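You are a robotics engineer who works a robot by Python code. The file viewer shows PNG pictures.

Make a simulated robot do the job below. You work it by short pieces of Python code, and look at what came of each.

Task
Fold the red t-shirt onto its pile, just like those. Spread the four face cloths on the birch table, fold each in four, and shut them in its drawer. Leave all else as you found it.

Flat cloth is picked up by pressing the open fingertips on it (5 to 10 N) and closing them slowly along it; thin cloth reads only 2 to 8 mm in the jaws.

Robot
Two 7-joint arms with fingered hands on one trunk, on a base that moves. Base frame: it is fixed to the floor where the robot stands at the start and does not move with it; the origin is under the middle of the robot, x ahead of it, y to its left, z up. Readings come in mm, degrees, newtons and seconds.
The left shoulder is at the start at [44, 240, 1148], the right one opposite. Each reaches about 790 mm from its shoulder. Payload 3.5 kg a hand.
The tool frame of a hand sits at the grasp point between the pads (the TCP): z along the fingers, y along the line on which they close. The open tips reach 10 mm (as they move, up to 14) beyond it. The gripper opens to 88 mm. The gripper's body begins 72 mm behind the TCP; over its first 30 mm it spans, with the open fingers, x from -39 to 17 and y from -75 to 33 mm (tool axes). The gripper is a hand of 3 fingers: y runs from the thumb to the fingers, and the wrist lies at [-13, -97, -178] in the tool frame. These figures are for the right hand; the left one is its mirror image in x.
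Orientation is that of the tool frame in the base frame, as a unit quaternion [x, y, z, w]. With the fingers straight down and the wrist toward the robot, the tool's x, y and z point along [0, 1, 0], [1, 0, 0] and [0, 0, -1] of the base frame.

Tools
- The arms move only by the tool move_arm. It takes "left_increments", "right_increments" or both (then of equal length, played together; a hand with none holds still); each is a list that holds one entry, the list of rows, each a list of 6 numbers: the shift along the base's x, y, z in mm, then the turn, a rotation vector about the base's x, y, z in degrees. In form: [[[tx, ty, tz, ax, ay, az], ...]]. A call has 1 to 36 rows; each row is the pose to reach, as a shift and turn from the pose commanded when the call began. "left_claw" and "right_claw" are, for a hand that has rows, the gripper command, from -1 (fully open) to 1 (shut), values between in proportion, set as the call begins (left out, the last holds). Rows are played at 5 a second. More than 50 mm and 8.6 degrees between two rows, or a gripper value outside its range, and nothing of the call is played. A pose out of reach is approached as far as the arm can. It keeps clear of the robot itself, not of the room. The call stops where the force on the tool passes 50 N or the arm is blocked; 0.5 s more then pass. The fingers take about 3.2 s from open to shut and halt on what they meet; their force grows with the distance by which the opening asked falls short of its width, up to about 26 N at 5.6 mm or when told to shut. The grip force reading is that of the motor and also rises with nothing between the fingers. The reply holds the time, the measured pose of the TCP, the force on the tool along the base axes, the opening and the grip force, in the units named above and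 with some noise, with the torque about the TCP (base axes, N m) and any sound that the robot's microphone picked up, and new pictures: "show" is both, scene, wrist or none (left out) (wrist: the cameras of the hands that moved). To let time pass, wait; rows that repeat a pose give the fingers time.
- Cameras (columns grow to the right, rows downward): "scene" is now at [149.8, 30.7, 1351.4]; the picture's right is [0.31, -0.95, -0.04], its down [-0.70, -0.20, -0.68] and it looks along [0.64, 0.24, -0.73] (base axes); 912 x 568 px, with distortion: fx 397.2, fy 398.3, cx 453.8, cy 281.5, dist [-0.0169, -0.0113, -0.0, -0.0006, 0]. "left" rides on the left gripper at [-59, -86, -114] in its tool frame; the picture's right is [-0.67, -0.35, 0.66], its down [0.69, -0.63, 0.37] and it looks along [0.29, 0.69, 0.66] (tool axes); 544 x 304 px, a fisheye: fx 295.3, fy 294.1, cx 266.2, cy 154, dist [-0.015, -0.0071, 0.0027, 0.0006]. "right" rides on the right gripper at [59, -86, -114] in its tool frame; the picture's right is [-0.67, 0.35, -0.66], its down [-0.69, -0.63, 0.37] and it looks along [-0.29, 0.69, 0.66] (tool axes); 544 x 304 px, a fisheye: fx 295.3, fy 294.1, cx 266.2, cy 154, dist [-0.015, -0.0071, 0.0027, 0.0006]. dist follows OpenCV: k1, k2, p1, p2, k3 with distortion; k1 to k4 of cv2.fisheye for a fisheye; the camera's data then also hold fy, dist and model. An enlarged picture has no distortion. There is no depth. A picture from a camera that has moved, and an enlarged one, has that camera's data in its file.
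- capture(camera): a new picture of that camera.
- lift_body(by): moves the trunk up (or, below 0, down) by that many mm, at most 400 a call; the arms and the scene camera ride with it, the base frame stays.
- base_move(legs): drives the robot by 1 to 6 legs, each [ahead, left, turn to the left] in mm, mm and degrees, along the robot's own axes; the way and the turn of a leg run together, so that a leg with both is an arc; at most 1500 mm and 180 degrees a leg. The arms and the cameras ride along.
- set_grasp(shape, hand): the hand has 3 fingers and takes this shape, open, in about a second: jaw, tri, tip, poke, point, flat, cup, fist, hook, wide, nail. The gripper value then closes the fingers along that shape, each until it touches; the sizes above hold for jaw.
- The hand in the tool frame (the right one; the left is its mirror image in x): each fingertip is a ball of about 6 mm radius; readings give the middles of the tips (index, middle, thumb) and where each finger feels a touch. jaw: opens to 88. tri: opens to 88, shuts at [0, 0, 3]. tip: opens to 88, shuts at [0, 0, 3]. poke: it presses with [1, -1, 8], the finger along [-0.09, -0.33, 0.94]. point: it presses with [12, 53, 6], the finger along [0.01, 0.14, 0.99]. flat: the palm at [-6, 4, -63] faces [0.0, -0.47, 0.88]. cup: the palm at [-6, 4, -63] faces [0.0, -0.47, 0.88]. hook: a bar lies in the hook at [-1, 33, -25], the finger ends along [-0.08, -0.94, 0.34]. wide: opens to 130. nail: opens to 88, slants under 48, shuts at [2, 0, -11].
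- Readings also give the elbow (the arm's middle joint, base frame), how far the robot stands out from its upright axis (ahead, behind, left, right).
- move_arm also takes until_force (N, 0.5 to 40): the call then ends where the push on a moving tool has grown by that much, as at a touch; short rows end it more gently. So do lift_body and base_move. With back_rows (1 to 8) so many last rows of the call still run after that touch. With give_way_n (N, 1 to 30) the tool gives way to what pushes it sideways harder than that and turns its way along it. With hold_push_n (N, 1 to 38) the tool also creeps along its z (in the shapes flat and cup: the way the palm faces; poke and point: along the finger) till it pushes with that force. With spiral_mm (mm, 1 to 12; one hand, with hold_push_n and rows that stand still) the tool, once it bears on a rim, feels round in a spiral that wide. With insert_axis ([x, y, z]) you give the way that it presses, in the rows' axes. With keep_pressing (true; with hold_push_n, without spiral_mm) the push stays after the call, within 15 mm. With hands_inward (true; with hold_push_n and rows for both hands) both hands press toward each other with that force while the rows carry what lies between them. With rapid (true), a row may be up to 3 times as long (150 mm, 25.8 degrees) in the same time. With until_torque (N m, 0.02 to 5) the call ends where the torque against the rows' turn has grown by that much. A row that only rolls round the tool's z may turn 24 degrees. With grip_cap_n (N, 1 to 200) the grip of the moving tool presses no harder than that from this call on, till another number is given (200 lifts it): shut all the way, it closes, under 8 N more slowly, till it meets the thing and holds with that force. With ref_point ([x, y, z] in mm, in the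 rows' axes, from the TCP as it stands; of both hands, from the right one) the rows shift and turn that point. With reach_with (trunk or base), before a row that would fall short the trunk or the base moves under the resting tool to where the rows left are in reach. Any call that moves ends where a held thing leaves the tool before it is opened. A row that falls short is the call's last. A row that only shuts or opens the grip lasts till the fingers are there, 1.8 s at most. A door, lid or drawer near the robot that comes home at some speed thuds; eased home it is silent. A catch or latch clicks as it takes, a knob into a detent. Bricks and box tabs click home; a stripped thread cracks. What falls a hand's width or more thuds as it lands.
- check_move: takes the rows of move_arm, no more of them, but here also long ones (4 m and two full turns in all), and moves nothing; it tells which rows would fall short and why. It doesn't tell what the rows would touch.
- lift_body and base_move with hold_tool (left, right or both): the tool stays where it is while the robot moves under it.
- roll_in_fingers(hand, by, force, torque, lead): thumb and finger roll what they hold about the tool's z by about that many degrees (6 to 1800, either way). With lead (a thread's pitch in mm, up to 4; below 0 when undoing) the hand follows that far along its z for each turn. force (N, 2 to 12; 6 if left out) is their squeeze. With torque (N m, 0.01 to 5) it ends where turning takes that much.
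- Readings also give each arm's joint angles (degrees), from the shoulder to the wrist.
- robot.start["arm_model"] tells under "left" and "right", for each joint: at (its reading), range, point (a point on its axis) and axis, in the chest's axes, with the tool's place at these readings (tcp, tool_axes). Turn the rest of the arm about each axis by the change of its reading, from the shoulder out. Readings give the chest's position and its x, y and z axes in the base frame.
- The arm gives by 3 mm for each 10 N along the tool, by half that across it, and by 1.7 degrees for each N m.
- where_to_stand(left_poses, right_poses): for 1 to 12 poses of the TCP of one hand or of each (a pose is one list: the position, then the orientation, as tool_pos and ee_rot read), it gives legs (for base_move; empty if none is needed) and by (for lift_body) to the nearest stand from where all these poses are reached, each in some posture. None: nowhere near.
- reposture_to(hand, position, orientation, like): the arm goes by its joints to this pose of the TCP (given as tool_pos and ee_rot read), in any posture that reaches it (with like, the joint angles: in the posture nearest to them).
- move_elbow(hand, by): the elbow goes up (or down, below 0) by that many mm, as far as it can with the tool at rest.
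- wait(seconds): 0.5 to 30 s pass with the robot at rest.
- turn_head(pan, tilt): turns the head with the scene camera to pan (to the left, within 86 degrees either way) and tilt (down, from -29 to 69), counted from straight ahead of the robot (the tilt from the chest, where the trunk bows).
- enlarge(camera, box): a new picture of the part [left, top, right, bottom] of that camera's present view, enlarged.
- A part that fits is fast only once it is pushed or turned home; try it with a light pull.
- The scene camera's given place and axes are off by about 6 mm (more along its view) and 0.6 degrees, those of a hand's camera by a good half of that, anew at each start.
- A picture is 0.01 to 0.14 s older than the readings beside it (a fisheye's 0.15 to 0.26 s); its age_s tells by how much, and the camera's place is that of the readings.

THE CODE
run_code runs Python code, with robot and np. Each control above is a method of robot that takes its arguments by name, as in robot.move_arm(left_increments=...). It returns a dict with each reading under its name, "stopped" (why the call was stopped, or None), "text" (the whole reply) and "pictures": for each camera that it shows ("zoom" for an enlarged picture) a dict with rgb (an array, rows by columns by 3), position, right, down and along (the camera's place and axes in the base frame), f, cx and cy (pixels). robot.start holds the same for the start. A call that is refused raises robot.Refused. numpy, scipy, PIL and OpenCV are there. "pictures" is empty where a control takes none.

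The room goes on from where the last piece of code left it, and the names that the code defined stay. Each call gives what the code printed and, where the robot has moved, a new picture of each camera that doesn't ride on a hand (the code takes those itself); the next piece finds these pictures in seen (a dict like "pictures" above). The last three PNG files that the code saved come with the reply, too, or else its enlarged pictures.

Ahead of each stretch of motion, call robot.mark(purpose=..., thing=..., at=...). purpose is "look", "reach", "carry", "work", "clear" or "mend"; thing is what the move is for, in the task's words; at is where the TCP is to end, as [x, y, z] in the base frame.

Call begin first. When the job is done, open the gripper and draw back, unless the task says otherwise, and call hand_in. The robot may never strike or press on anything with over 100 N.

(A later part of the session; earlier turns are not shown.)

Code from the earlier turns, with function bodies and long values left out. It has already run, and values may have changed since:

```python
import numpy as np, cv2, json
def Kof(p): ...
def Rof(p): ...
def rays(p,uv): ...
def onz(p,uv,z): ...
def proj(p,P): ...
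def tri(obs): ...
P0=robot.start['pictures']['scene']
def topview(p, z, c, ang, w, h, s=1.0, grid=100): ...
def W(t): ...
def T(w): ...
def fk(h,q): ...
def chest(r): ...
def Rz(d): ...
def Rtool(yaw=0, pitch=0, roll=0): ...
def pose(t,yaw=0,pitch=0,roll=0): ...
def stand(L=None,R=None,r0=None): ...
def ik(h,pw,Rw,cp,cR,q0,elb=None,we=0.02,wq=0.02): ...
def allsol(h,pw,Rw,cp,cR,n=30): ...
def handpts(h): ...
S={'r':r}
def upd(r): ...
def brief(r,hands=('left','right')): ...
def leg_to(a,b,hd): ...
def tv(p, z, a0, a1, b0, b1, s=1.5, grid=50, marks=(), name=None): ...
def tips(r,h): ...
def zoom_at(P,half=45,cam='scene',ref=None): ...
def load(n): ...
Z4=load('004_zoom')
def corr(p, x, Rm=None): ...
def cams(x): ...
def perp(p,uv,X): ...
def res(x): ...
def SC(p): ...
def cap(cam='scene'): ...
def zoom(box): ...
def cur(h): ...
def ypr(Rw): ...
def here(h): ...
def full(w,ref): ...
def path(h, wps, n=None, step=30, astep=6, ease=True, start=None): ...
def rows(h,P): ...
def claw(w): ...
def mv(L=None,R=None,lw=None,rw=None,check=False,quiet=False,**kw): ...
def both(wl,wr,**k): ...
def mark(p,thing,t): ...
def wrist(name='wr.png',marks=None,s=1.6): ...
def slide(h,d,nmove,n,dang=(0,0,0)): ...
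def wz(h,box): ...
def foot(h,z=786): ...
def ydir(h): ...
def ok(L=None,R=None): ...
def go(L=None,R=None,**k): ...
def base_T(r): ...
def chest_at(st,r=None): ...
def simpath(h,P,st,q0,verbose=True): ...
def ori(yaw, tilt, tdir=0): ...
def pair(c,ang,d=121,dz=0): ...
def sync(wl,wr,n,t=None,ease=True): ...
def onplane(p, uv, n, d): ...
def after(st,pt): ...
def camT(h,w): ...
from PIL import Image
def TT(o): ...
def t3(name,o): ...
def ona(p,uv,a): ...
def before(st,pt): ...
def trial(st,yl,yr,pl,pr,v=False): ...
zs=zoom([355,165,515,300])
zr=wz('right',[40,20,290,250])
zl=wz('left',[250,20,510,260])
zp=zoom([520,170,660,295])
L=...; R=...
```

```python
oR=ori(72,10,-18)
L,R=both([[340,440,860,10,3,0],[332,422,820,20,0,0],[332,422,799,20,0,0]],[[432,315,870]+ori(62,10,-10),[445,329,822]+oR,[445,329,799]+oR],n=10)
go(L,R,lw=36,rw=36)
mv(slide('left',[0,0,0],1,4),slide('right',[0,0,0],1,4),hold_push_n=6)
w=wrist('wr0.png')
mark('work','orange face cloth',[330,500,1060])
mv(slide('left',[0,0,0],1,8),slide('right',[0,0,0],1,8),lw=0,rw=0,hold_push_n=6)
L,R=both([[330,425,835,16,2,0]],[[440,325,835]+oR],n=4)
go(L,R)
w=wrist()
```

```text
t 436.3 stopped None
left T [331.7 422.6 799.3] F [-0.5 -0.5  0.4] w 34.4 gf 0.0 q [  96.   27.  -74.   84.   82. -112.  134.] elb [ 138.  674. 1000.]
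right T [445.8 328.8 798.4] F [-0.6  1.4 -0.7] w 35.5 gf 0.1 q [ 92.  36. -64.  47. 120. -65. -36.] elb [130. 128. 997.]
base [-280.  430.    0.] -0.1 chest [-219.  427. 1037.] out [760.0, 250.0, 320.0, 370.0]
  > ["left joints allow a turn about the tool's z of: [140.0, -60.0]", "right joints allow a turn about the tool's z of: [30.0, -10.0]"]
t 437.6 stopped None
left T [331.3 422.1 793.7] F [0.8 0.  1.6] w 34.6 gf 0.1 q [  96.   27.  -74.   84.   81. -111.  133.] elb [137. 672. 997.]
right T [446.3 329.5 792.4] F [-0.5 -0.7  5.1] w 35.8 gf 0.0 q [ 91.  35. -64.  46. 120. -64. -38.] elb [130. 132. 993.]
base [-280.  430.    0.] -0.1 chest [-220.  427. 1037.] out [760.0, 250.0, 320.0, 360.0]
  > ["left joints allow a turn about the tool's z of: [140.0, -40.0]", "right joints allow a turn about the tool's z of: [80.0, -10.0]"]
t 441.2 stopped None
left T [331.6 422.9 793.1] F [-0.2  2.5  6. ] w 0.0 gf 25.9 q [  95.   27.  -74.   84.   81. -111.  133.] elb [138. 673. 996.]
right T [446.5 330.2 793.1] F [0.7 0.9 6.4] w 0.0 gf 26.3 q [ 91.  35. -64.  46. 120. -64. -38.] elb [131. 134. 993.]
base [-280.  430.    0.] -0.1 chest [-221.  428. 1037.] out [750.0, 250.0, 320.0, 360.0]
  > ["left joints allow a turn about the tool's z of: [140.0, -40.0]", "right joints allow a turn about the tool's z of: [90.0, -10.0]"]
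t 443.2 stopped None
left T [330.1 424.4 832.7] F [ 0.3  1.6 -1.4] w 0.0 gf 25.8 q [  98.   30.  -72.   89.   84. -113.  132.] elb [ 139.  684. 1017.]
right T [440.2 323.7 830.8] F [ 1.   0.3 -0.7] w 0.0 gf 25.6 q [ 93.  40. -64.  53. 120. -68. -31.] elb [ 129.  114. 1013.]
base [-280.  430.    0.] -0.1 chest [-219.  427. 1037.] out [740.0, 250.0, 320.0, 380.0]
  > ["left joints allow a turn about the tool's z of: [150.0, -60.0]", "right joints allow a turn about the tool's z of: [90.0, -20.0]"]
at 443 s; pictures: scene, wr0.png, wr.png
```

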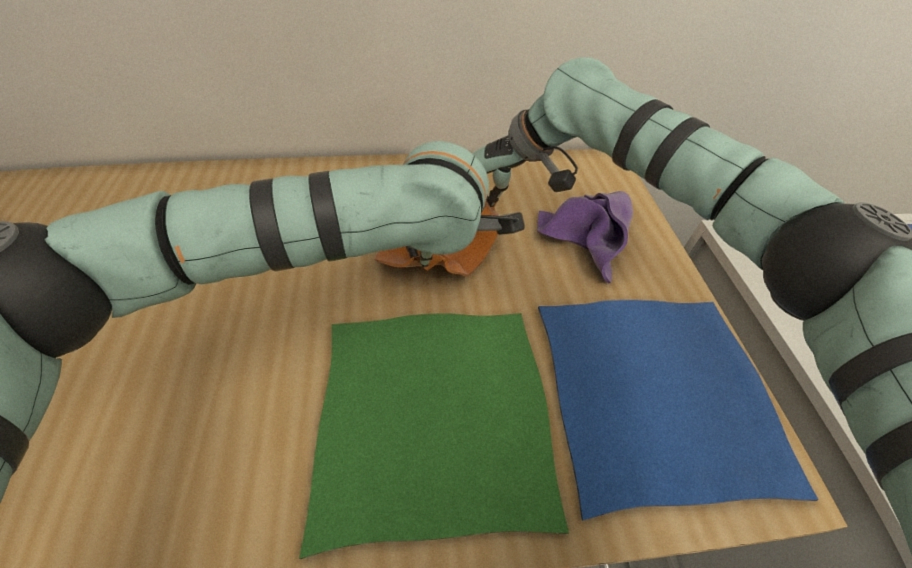

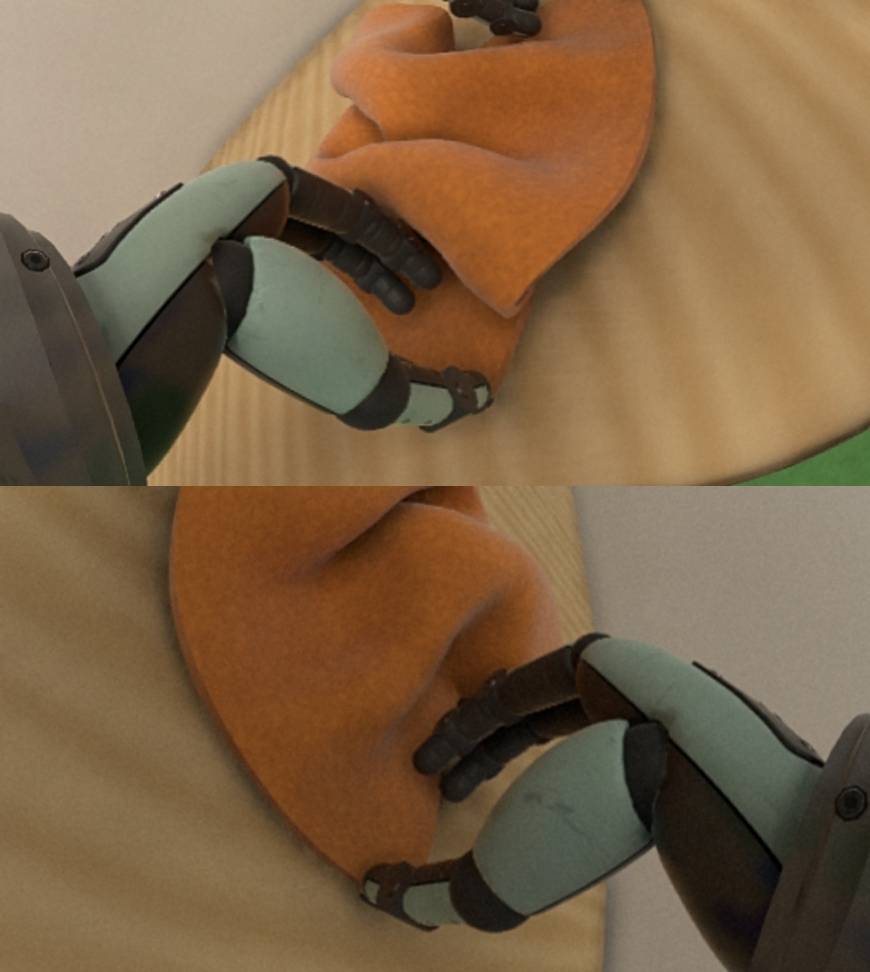

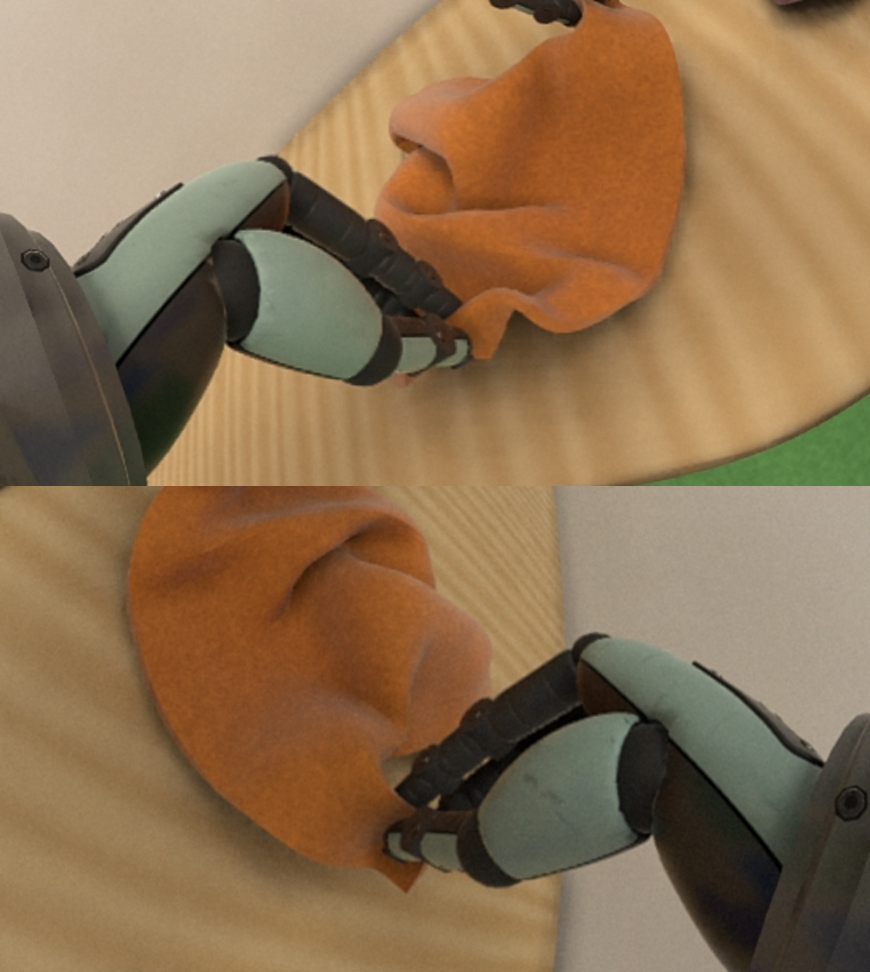

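```python
L,R=both([[360,470,910,0,12,0],[410,525,1000,-18,28,0],[430,533,1060,-25,38,0]],[[435,320,910,55,10,0],[430,325,1000,28,27,0],[430,327,1060,15,38,0]],step=32)
print(np.linalg.norm(L[:,:3]-R[:,:3],axis=1).round())
go(L,R)
zs=zoom([280,0,580,260]); Image.fromarray(zs['rgb']).save('zs.png')
w=wrist()
```

```text
[151. 153. 157. 161. 166. 172. 179. 188. 195. 200. 203. 205. 206. 206.]
t 446.5 stopped None
left T [ 430.2  533.9 1060.3] F [ 1.3  1.4 -0.6] w 0.0 gf 25.8 q [ 94.  61. -52.  96.  60. -51.  60.] elb [  85.  836. 1061.]
right T [ 429.7  327.3 1060.8] F [ 0.6  0.2 -3.4] w 0.0 gf 26.1 q [104.  61. -67.  98.  53. -60.  83.] elb [  88.   32. 1100.]
base [-280.  430.    0.] -0.1 chest [-220.  428. 1038.] out [730.0, 250.0, 480.0, 460.0]
  > ["left joints allow a turn about the tool's z of: [20.0, -90.0]", "right joints allow a turn about the tool's z of: [80.0, -30.0]"]
at 447 s; pictures: scene, zs.png, wr.png
```

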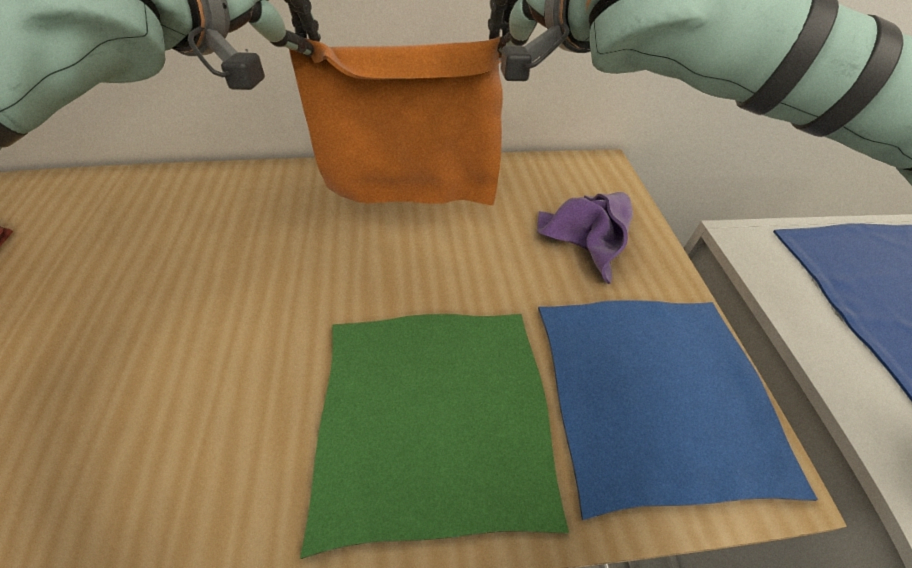

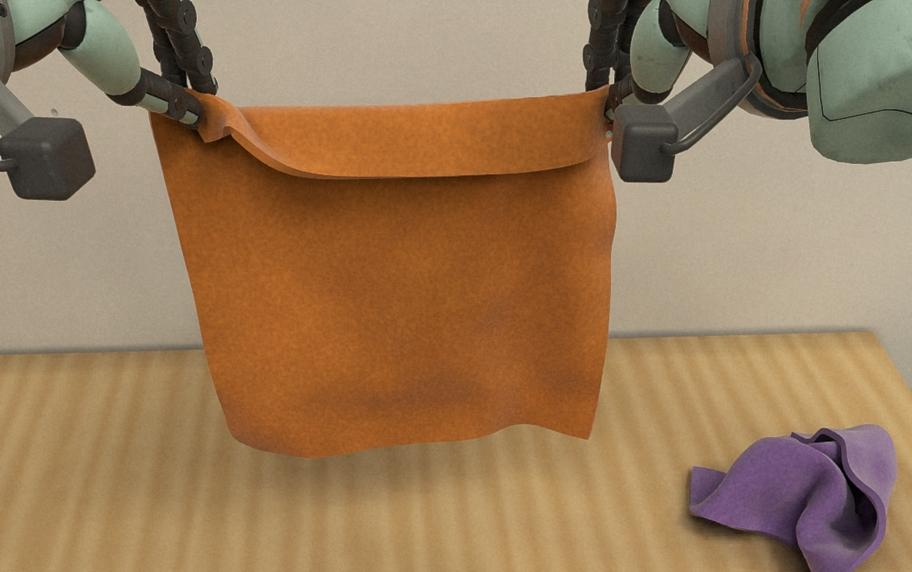

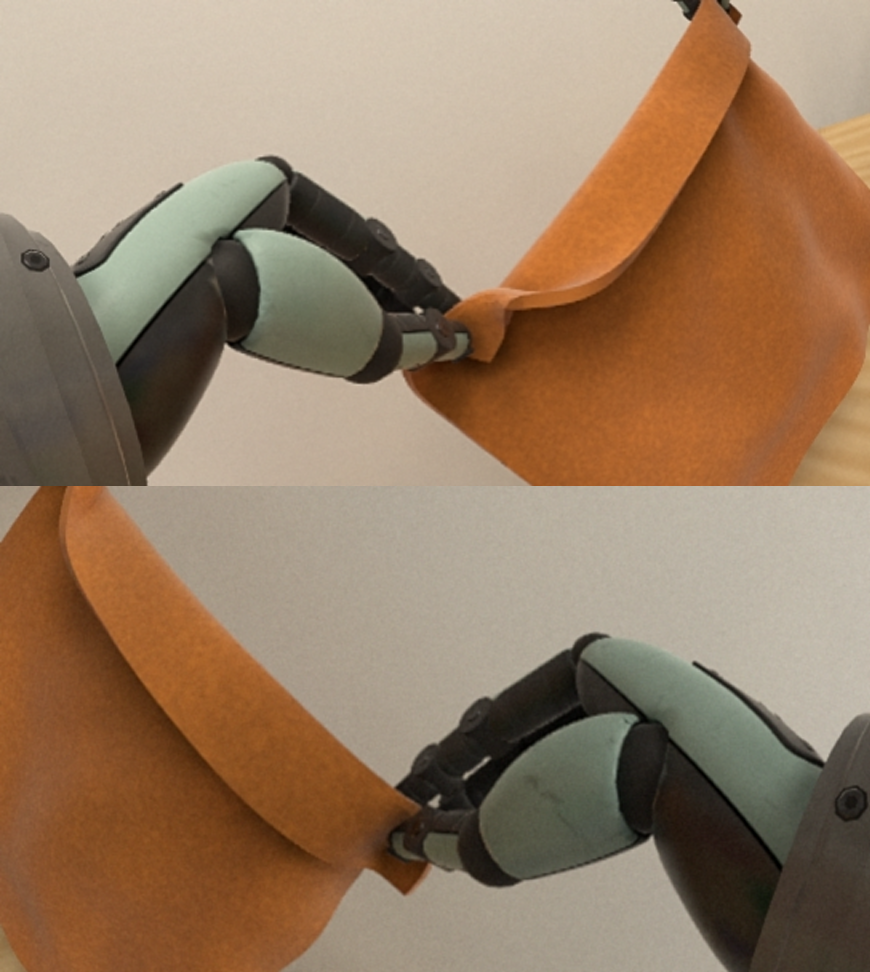

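```python
mark('carry','orange face cloth',[58,791,803])
r=upd(robot.base_move(legs=[leg_to(-455,690,0)])); brief(r)
zs=zoom([270,0,590,300]); Image.fromarray(zs['rgb']).save('zs.png')
La=[[300,791,1025,-25,40,0],[296,791,995,-25,38,0],[200,791,915,-28,28,0],[105,791,838,-30,16,0],[62,791,812,-32,8,0]]
Ra=[[300,585,1025,15,40,0],[296,585,995,15,38,0],[200,585,915,12,28,0],[100,585,838,8,16,0],[56,585,812,5,8,0]]
simpath('left',La[::2],base_T(S['r']),S['r']['left_joint angles']); simpath('right',Ra[::2],base_T(S['r']),S['r']['right_joint angles']);
```

```text
t 449.6 stopped None
left T [ 256.   794.2 1059.9] F [ 0.8  0.6 -0.5] w 0.0 gf 26.3 q [ 94.  61. -52.  96.  60. -51.  60.] elb [ -88. 1097. 1061.]
right T [ 254.8  587.9 1060. ] F [ 1.3 -0.5 -1.7] w 0.0 gf 26.3 q [104.  61. -67.  98.  53. -60.  83.] elb [ -88.  295. 1100.]
base [-458.  690.    0.] -0.2 chest [-395.  690. 1038.] out [730.0, 260.0, 480.0, 460.0]
left [ 300  791 1025  -25   40    0] err 0.0 0.0 q [ 91.  55. -54.  85.  54. -41.  54.] elb [ -71. 1073. 1037.] wrist [ 134.  882. 1099.]
left [200 791 915 -28  28   0] err 0.0 0.0 q [ 80.  62. -56. 108.  52. -51.  66.] elb [-105. 1118. 1006.] wrist [  57.  882. 1027.]
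left [ 62 791 812 -32   8   0] err 0.0 0.0 q [ 76.  67. -65. 127.  61. -67.  76.] elb [-124. 1137.  998.] wrist [-34. 866. 975.]
right [ 300  585 1025   15   40    0] err 0.0 0.0 q [100.  56. -68.  87.  43. -50.  80.] elb [ -70.  311. 1070.] wrist [ 121.  524. 1099.]
right [200 585 915  12  28   0] err 0.0 0.0 q [ 92.  61. -71. 111.  46. -70.  98.] elb [ -88.  279. 1041.] wrist [  37.  537. 1026.]
right [ 56 585 812   5   8   0] err 0.0 0.0 q [ 89.  59. -79. 130.  64. -97. 123.] elb [ -88.  280. 1024.] wrist [-63. 562. 975.]
at 450 s; pictures: scene, zs.png
```

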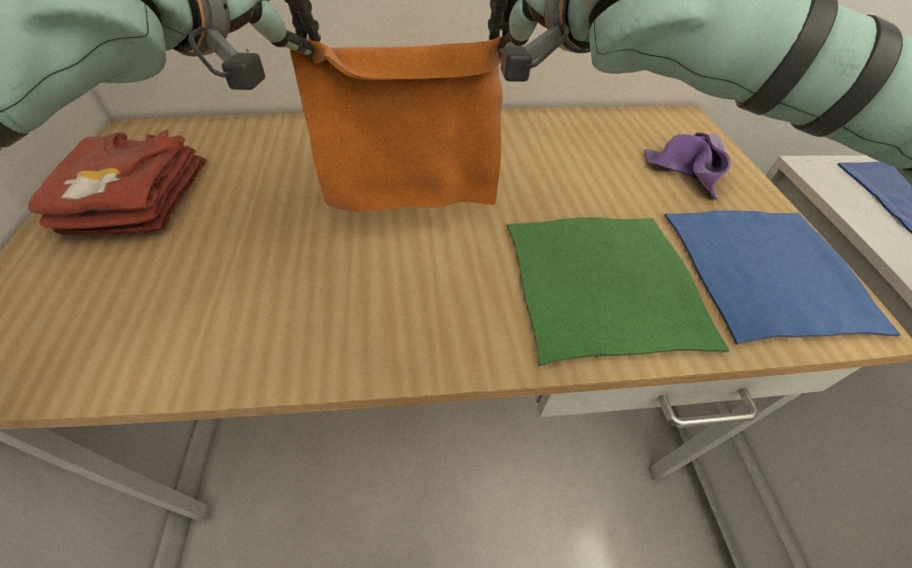

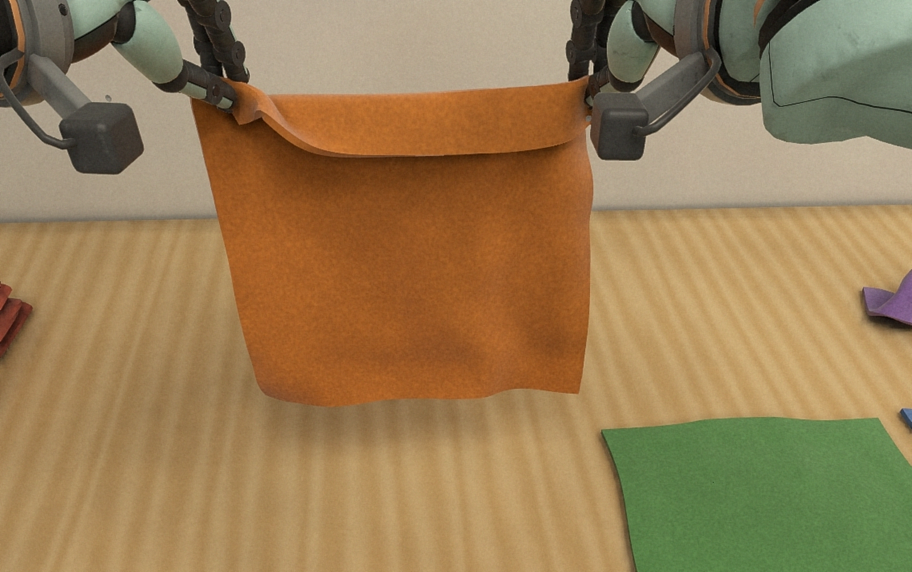

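```python
La=[[298,791,1025,-25,40,0],[294,791,990,-25,38,0],[200,791,912,-28,28,0],[110,791,845,-30,16,0],[66,791,826,-32,8,0]]
Ra=[[298,585,1025,15,40,0],[294,585,990,15,38,0],[200,585,912,12,28,0],[106,585,845,8,16,0],[60,585,826,5,8,0]]
L,R=both(La,Ra,step=26)
go(L,R)
zs=zoom([270,180,590,420]); Image.fromarray(zs['rgb']).save('zs.png')
w=wrist()
```

```text
t 456.8 stopped None
left T [ 65.2 790.9 826.4] F [-0.1  0.8 -0.1] w 0.0 gf 25.7 q [ 75.  66. -61. 127.  64. -70.  74.] elb [-127. 1139.  997.]
right T [ 60.8 584.8 826.8] F [ 0.1 -0.  -1.9] w 0.0 gf 25.7 q [ 87.  60. -73. 130.  66. -99. 120.] elb [ -96.  276. 1020.]
base [-458.  690.    0.] -0.2 chest [-396.  691. 1038.] out [560.0, 260.0, 510.0, 480.0]
  > ["left joints allow a turn about the tool's z of: [290.0, -60.0]", "right joints allow a turn about the tool's z of: [30.0, -320.0]"]
at 457 s; pictures: scene, zs.png, wr.png
```

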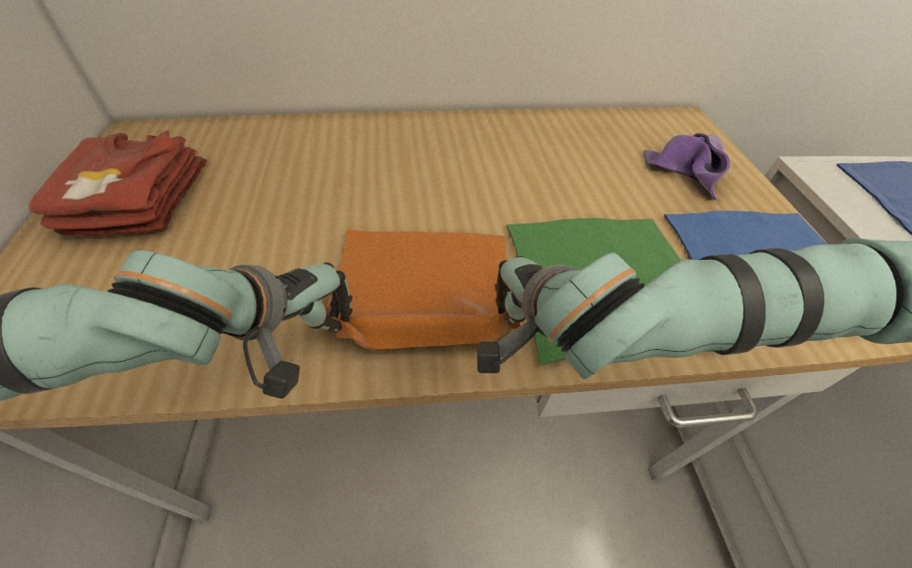

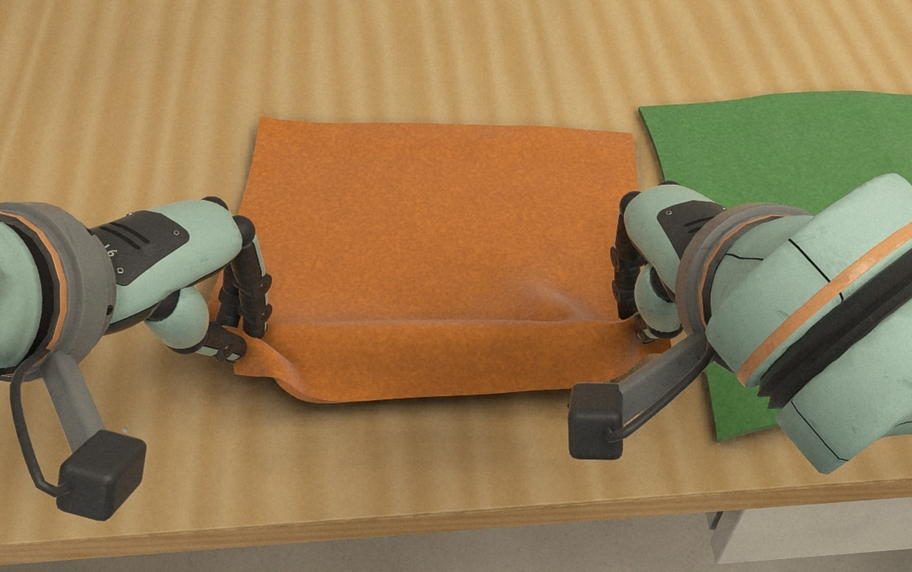

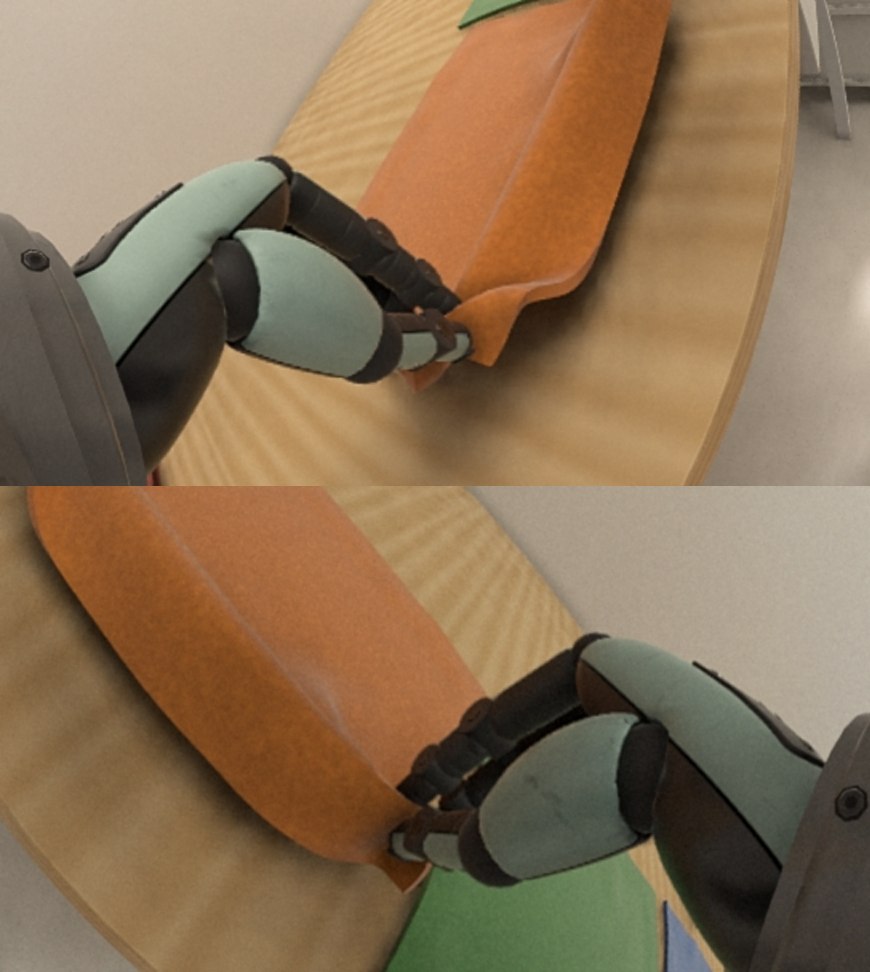

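```python
L,R=both([[64,808,812,-32,3,0],[66,810,801,-32,0,0]],[[60,603,812,5,3,0],[62,606,801,5,0,0]],n=4)
go(L,R)
mark('clear','orange face cloth',[200,810,900])
mv(slide('left',[0,0,2],2,5),slide('right',[0,0,2],2,5),lw=36,rw=36)
L,R=both([[70,812,850,-30,3,0],[170,850,905,-20,8,0]],[[66,604,850,8,3,0],[170,520,905,20,8,0]],n=7)
go(L,R)
zs=zoom([270,180,780,400]); Image.fromarray(zs['rgb']).save('zs.png')
tv(zs,784,-30,330,0,880,s=1.25,name='tv.png');
```

```text
t 458.0 stopped None
left T [ 66.1 810.4 801.4] F [ 0.3 -0.5 -1.1] w 0.0 gf 25.7 q [ 78.  66. -65. 122.  74. -70.  69.] elb [-123. 1136. 1005.]
right T [ 61.6 606.3 800.8] F [1.  0.6 0.7] w 0.0 gf 26.1 q [ 88.  54. -74. 123.  74. -98. 117.] elb [ -79.  303. 1011.]
base [-458.  690.    0.] -0.2 chest [-395.  691. 1038.] out [560.0, 260.0, 510.0, 450.0]
  > ["left joints allow a turn about the tool's z of: [130.0, -70.0]", "right joints allow a turn about the tool's z of: [40.0, -160.0]"]
t 459.1 stopped None
left T [ 66.  810.2 803. ] F [-0.6 -0.2 -0.5] w 35.5 gf 0.0 q [ 78.  66. -65. 122.  74. -71.  69.] elb [-123. 1136. 1006.]
right T [ 61.6 606.2 802.8] F [ 1.4  0.9 -1. ] w 36.4 gf 0.1 q [ 88.  54. -74. 123.  74. -98. 117.] elb [ -79.  303. 1012.]
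base [-458.  690.    0.] -0.2 chest [-395.  691. 1038.] out [580.0, 260.0, 510.0, 450.0]
  > ["left joints allow a turn about the tool's z of: [130.0, -70.0]", "right joints allow a turn about the tool's z of: [40.0, -160.0]"]
t 461.1 stopped None
left T [170.5 850.3 904.8] F [-0.1  0.4 -0.5] w 36.7 gf 0.1 q [ 87.  68. -59. 107.  81. -72.  65.] elb [-116. 1131. 1045.]
right T [169.6 519.3 905.8] F [-0.3  0.8 -2. ] w 36.7 gf 0.0 q [ 87.  69. -59. 107.  82. -70.  64.] elb [-123.  242. 1049.]
base [-458.  690.    0.] -0.2 chest [-395.  690. 1038.] out [680.0, 260.0, 510.0, 510.0]
  > ["left joints allow a turn about the tool's z of: [120.0, -80.0]", "right joints allow a turn about the tool's z of: [80.0, -120.0]"]
at 461 s; pictures: scene, zs.png, tv.png
```

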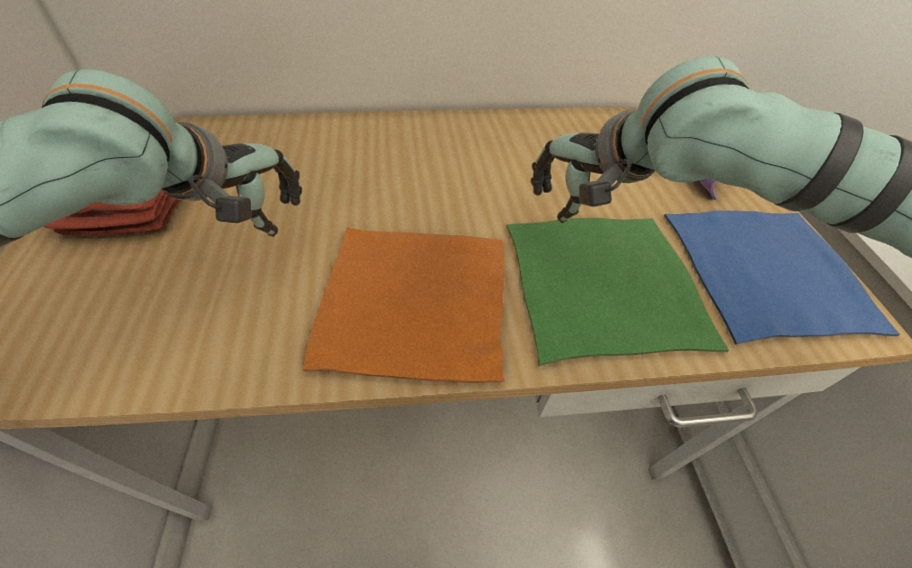

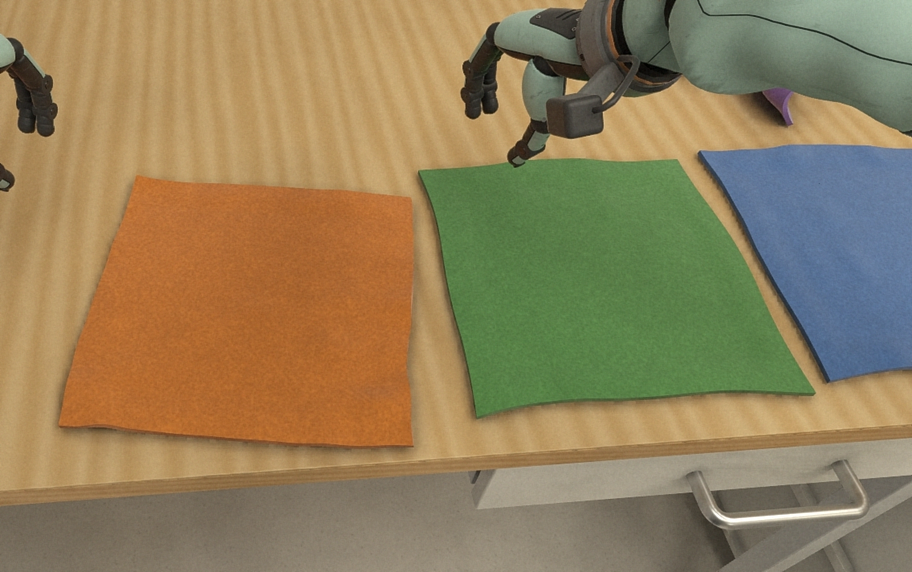

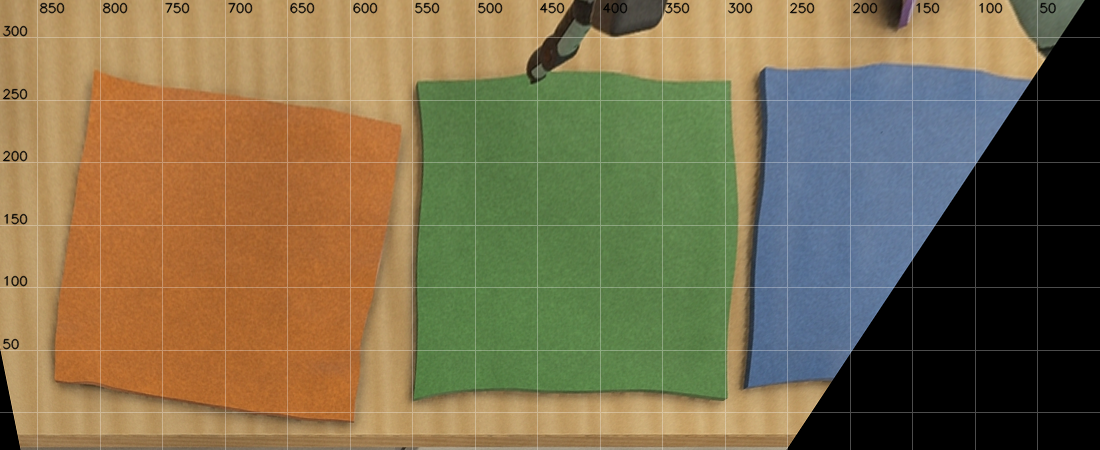

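```python
r=upd(robot.turn_head(pan=-38,tilt=30))
pB=cap('scene'); Image.fromarray(pB['rgb']).save('pB.png')
Image.fromarray(P0['rgb']).save('p0.png')
```

```text
at 462 s; pictures: scene, pB.png, p0.png
```

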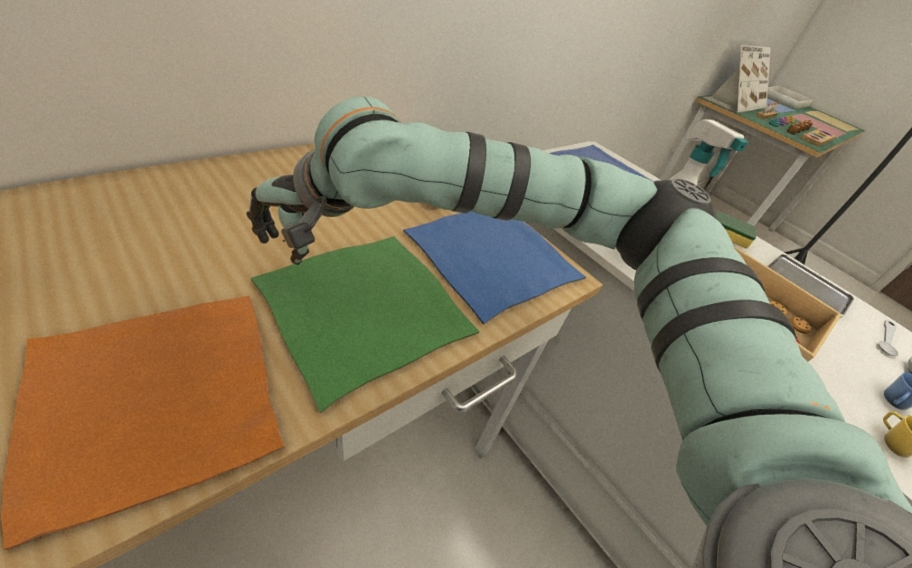

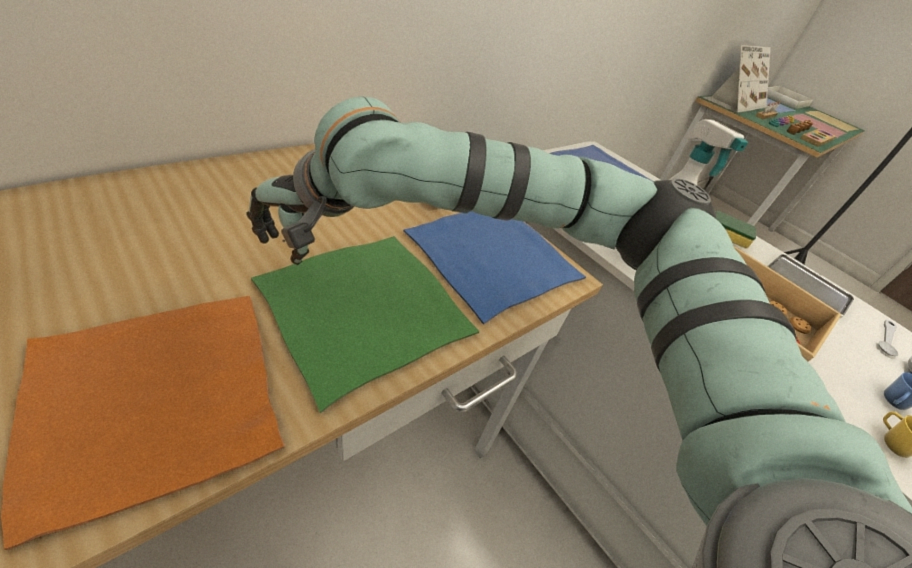

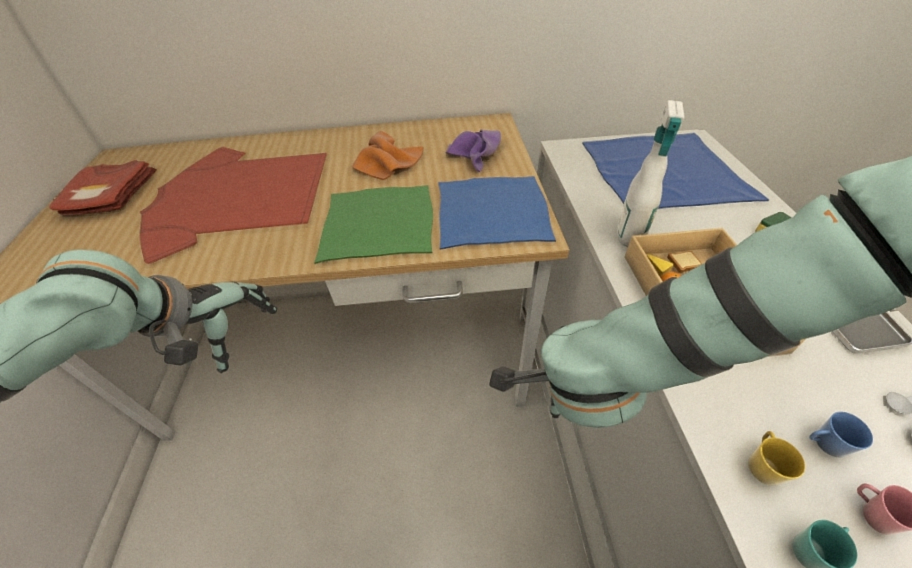

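```python
p=cap('scene')
from PIL import Image
Image.fromarray(p['rgb']).save('now.png')
brief(S['r'])
```

```text
t 462.5 stopped None
left T [170.  850.2 904.7] F [ 1.1  0.5 -1.1] w 36.7 gf 0.1 q [ 87.  68. -59. 107.  81. -72.  66.] elb [-116. 1132. 1045.]
right T [169.8 519.5 905.3] F [-0.3  0.7 -2. ] w 36.7 gf 0.0 q [ 87.  69. -60. 107.  82. -70.  64.] elb [-123.  243. 1049.]
base [-458.  690.    0.] -0.2 chest [-395.  690. 1038.] out [680.0, 260.0, 510.0, 510.0]
at 462 s; pictures: now.png
```

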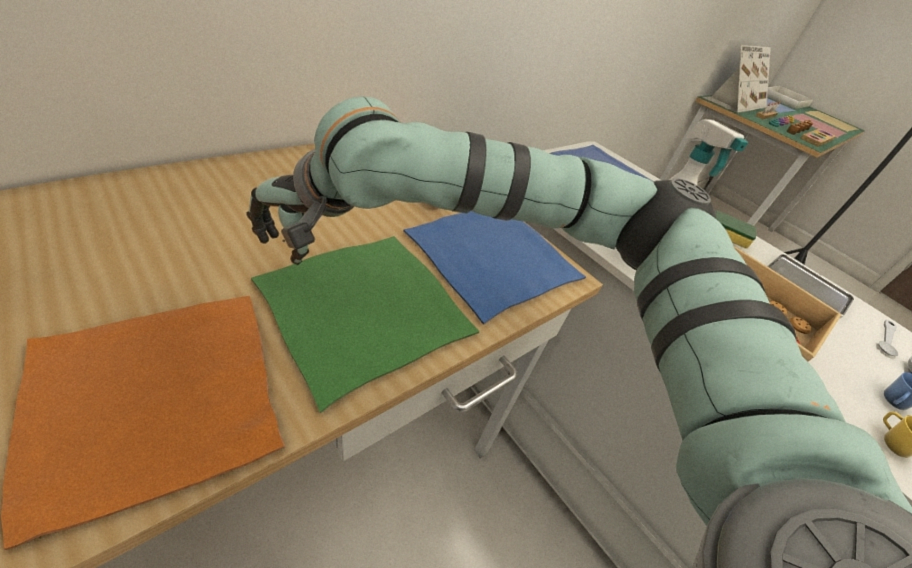

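```python
print(type(zp), zp.keys() if isinstance(zp,dict) else '')
print(T(zp['position']), zp['rgb'].shape)
Image.fromarray(zp['rgb']).save('zp.png')
Image.fromarray(pB['rgb']).save('pB.png')
Image.fromarray(P0['rgb']).save('P0.png')
pN=p
print(T(pB['position']),T(P0['position']),T(pN['position']),T(Z4['position']))
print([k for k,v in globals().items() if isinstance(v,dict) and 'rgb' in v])
```

```text
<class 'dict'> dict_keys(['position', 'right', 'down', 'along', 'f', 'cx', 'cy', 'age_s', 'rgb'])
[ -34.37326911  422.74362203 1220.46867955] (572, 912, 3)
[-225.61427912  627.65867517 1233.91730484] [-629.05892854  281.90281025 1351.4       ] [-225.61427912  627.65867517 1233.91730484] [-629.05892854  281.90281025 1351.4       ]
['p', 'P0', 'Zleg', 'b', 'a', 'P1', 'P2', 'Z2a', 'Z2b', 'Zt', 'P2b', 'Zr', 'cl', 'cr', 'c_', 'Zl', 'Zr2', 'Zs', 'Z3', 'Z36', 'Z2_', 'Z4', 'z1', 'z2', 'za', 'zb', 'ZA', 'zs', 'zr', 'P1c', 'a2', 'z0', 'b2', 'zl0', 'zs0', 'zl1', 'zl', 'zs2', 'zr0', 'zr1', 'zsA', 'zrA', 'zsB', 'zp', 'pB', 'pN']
at 462 s; pictures: zp.png, pB.png, P0.png
```

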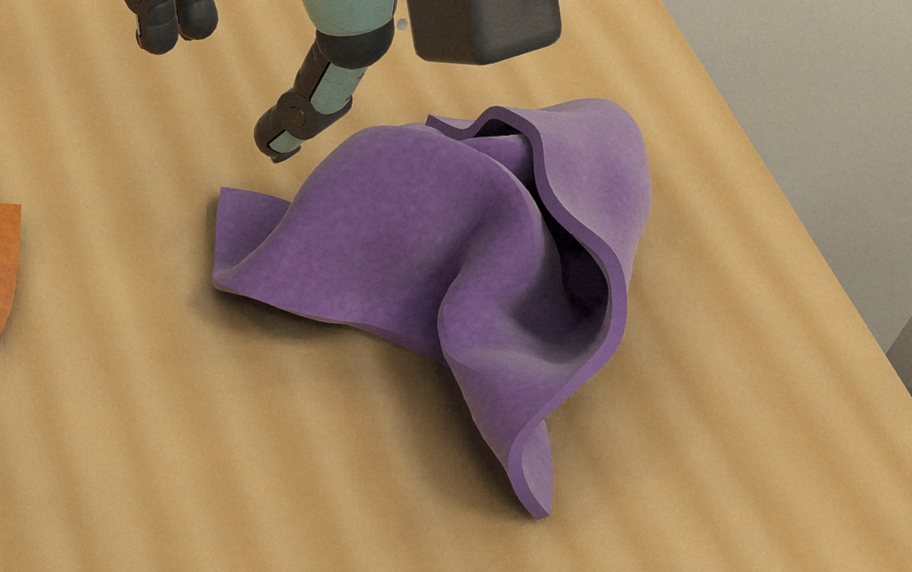

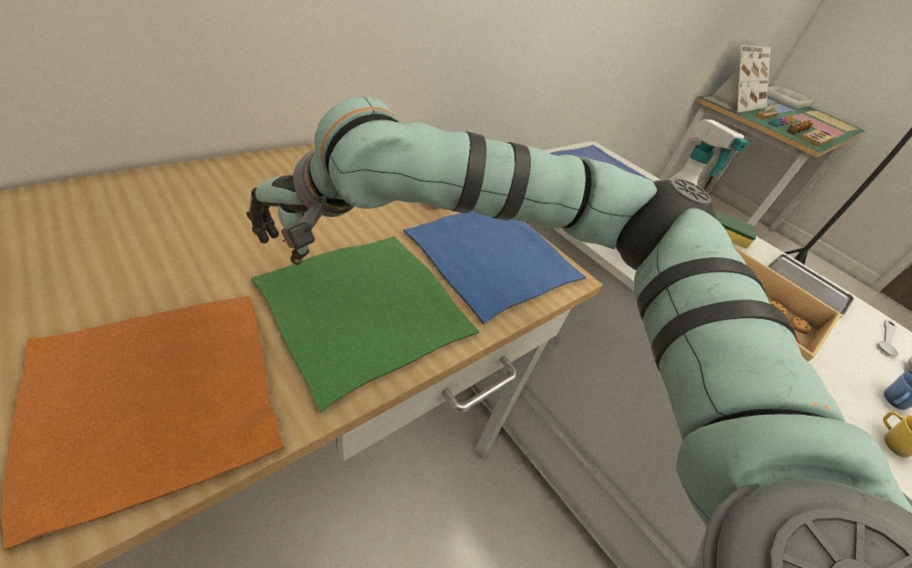

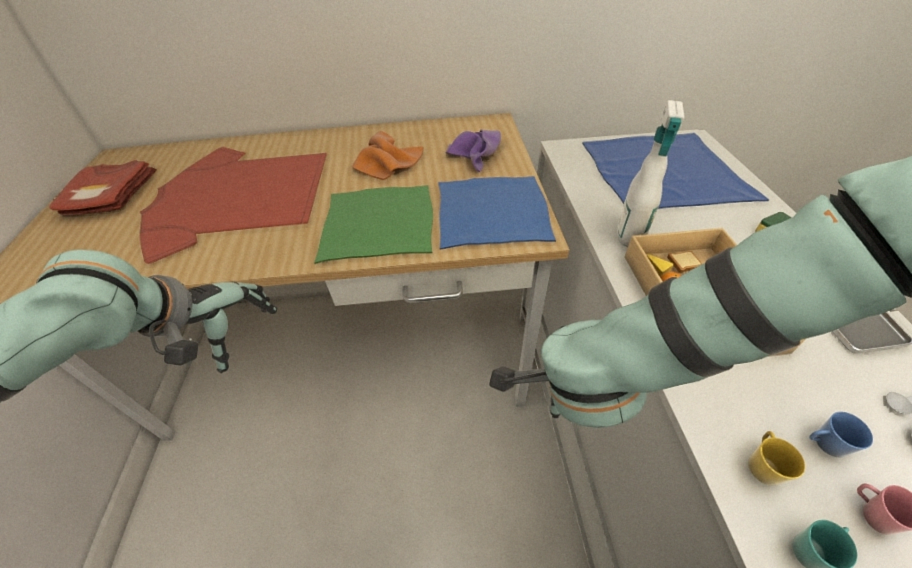

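```python
bt=t3('bottle head',[(pB,(720,128)),(P0,(675,105))])
print(T(onz(P0,[(635,240)],780)))
zh=zoom([420,335,540,425]); Image.fromarray(zh['rgb']).save('zh.png')
Image.fromarray(Z4['rgb']).save('Z4.png')
for k in ['Z3','Z36','Z2_','Z4','z1','z2','za','zb','ZA','zs','zr','z0','zl0','zs0','zl1','zl','zs2','zr0','zr1','zsA','zrA','zsB','zp','P1','P2','P2b','P1c']:
    q=globals()[k]; u=proj(q,W([[420,150,800]]))[0]
    if 0<u[0]<q['rgb'].shape[1] and 0<u[1]<q['rgb'].shape[0]: print(k,T(q['position']).round(),round(q['f']),u.round())
```

```text
bottle head [  -5. -127. 1063.] [0.1 0.1]
[[ -19.16517423 -135.29633817  780.        ]]
Z4 [-629.  282. 1351.] 1028 [538. 111.]
zs [-211.  685. 1222.] 699 [753.  48.]
zp [ -34.  423. 1220.] 1807 [471. 235.]
P2 [-199.  720. 1344.] 397 [830. 248.]
P2b [-200.  719. 1344.] 397 [830. 248.]
at 462 s; pictures: zh.png, Z4.png
```

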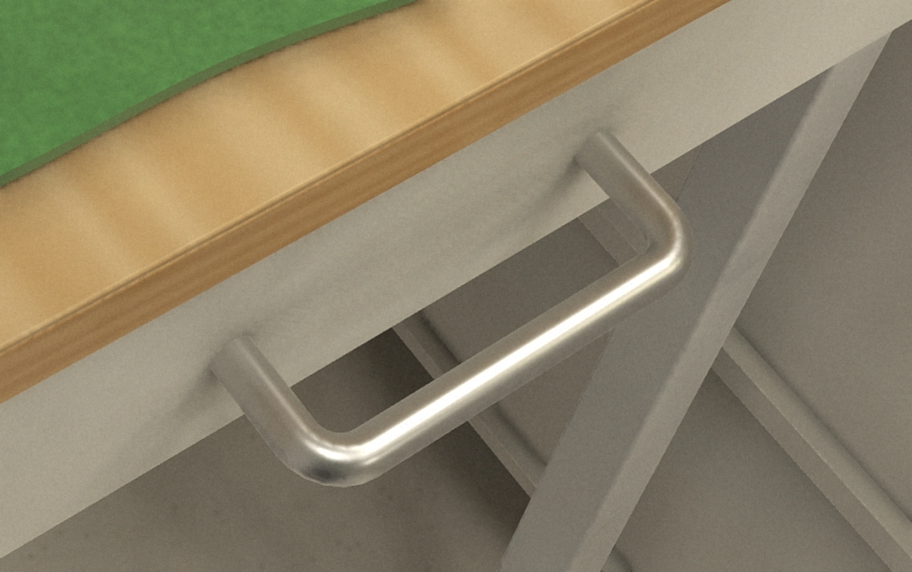

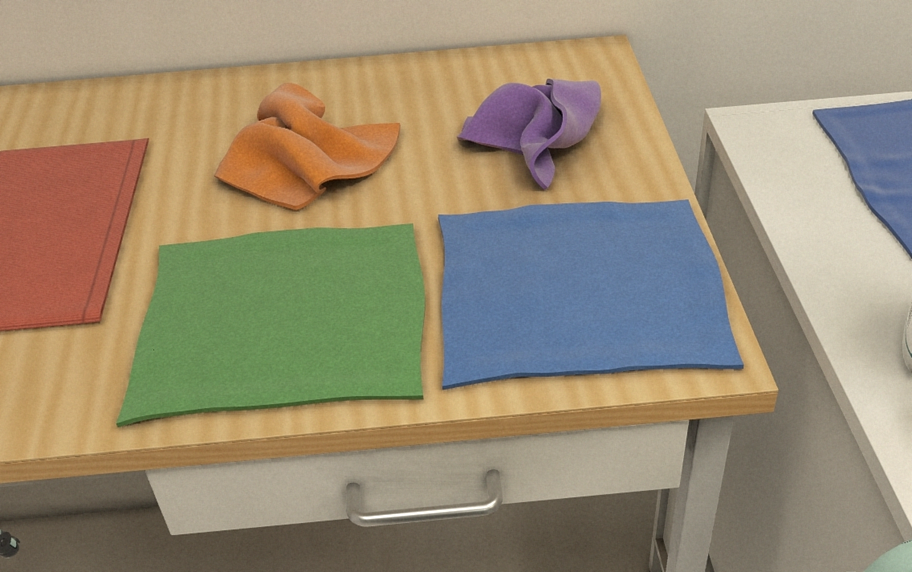

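```python
t3('handle L base',[(zh,(232,357)),(Z4,(353,488))])
t3('handle R base',[(zh,(598,150)),(Z4,(493,476))])
t3('handle L corner',[(zh,(335,460)),(Z4,(357,519))])
t3('handle R corner',[(zh,(668,256)),(Z4,(496,508))])
t3('drawer BL',[(pB,(344,460)),(Z4,(171,534))])
t3('drawer BR',[(pB,(560,333)),(Z4,(681,487))])
t3('purple near tip',[(zp,(545,516)),(Z4,(547,189))])
t3('purple left a',[(zp,(214,287)),(Z4,(458,140))])
t3('purple left b',[(zp,(221,188)),(Z4,(468,117))])
t3('purple top corner',[(zp,(430,116)),(Z4,(548,80))])
t3('purple edge mid',[(zp,(620,300)),(Z4,(563,125))])
t3('purple edge low',[(zp,(515,450)),(Z4,(532,163))])
t3('purple bump',[(zp,(441,315)),(Z4,(522,143))])
im=Image.fromarray(Z4['rgb']).crop((440,60,620,205)).resize((900,725),Image.BICUBIC); im.save('Z4c.png')
q=zs; u=proj(q,W([[420,150,800]]))[0]; Image.fromarray(q['rgb']).crop((int(u[0]-90),0,int(u[0]+90),130)).resize((900,650),Image.BICUBIC).save('zsc.png')
```

```text
handle L base [-14. 365. 697.] [4.5 4.5]
handle R base [-15. 243. 697.] [4.7 4.7]
handle L corner [-50. 361. 697.] [5.4 5.4]
handle R corner [-47. 243. 690.] [4.2 4.2]
drawer BL [-12. 532. 657.] [5.4 5.4]
drawer BR [-17.  74. 664.] [6.2 6.2]
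purple near tip [314. 152. 771.] [3. 3.]
purple left a [424. 238. 774.] [2.7 2.7]
purple left b [480. 222. 771.] [3. 3.]
purple top corner [508. 130. 787.] [5. 5.]
purple edge mid [361. 129. 818.] [5.3 5.3]
purple edge low [321. 168. 797.] [2. 2.]
purple bump [392. 168. 784.] [5.2 5.2]
at 462 s; pictures: Z4c.png, zsc.png
```

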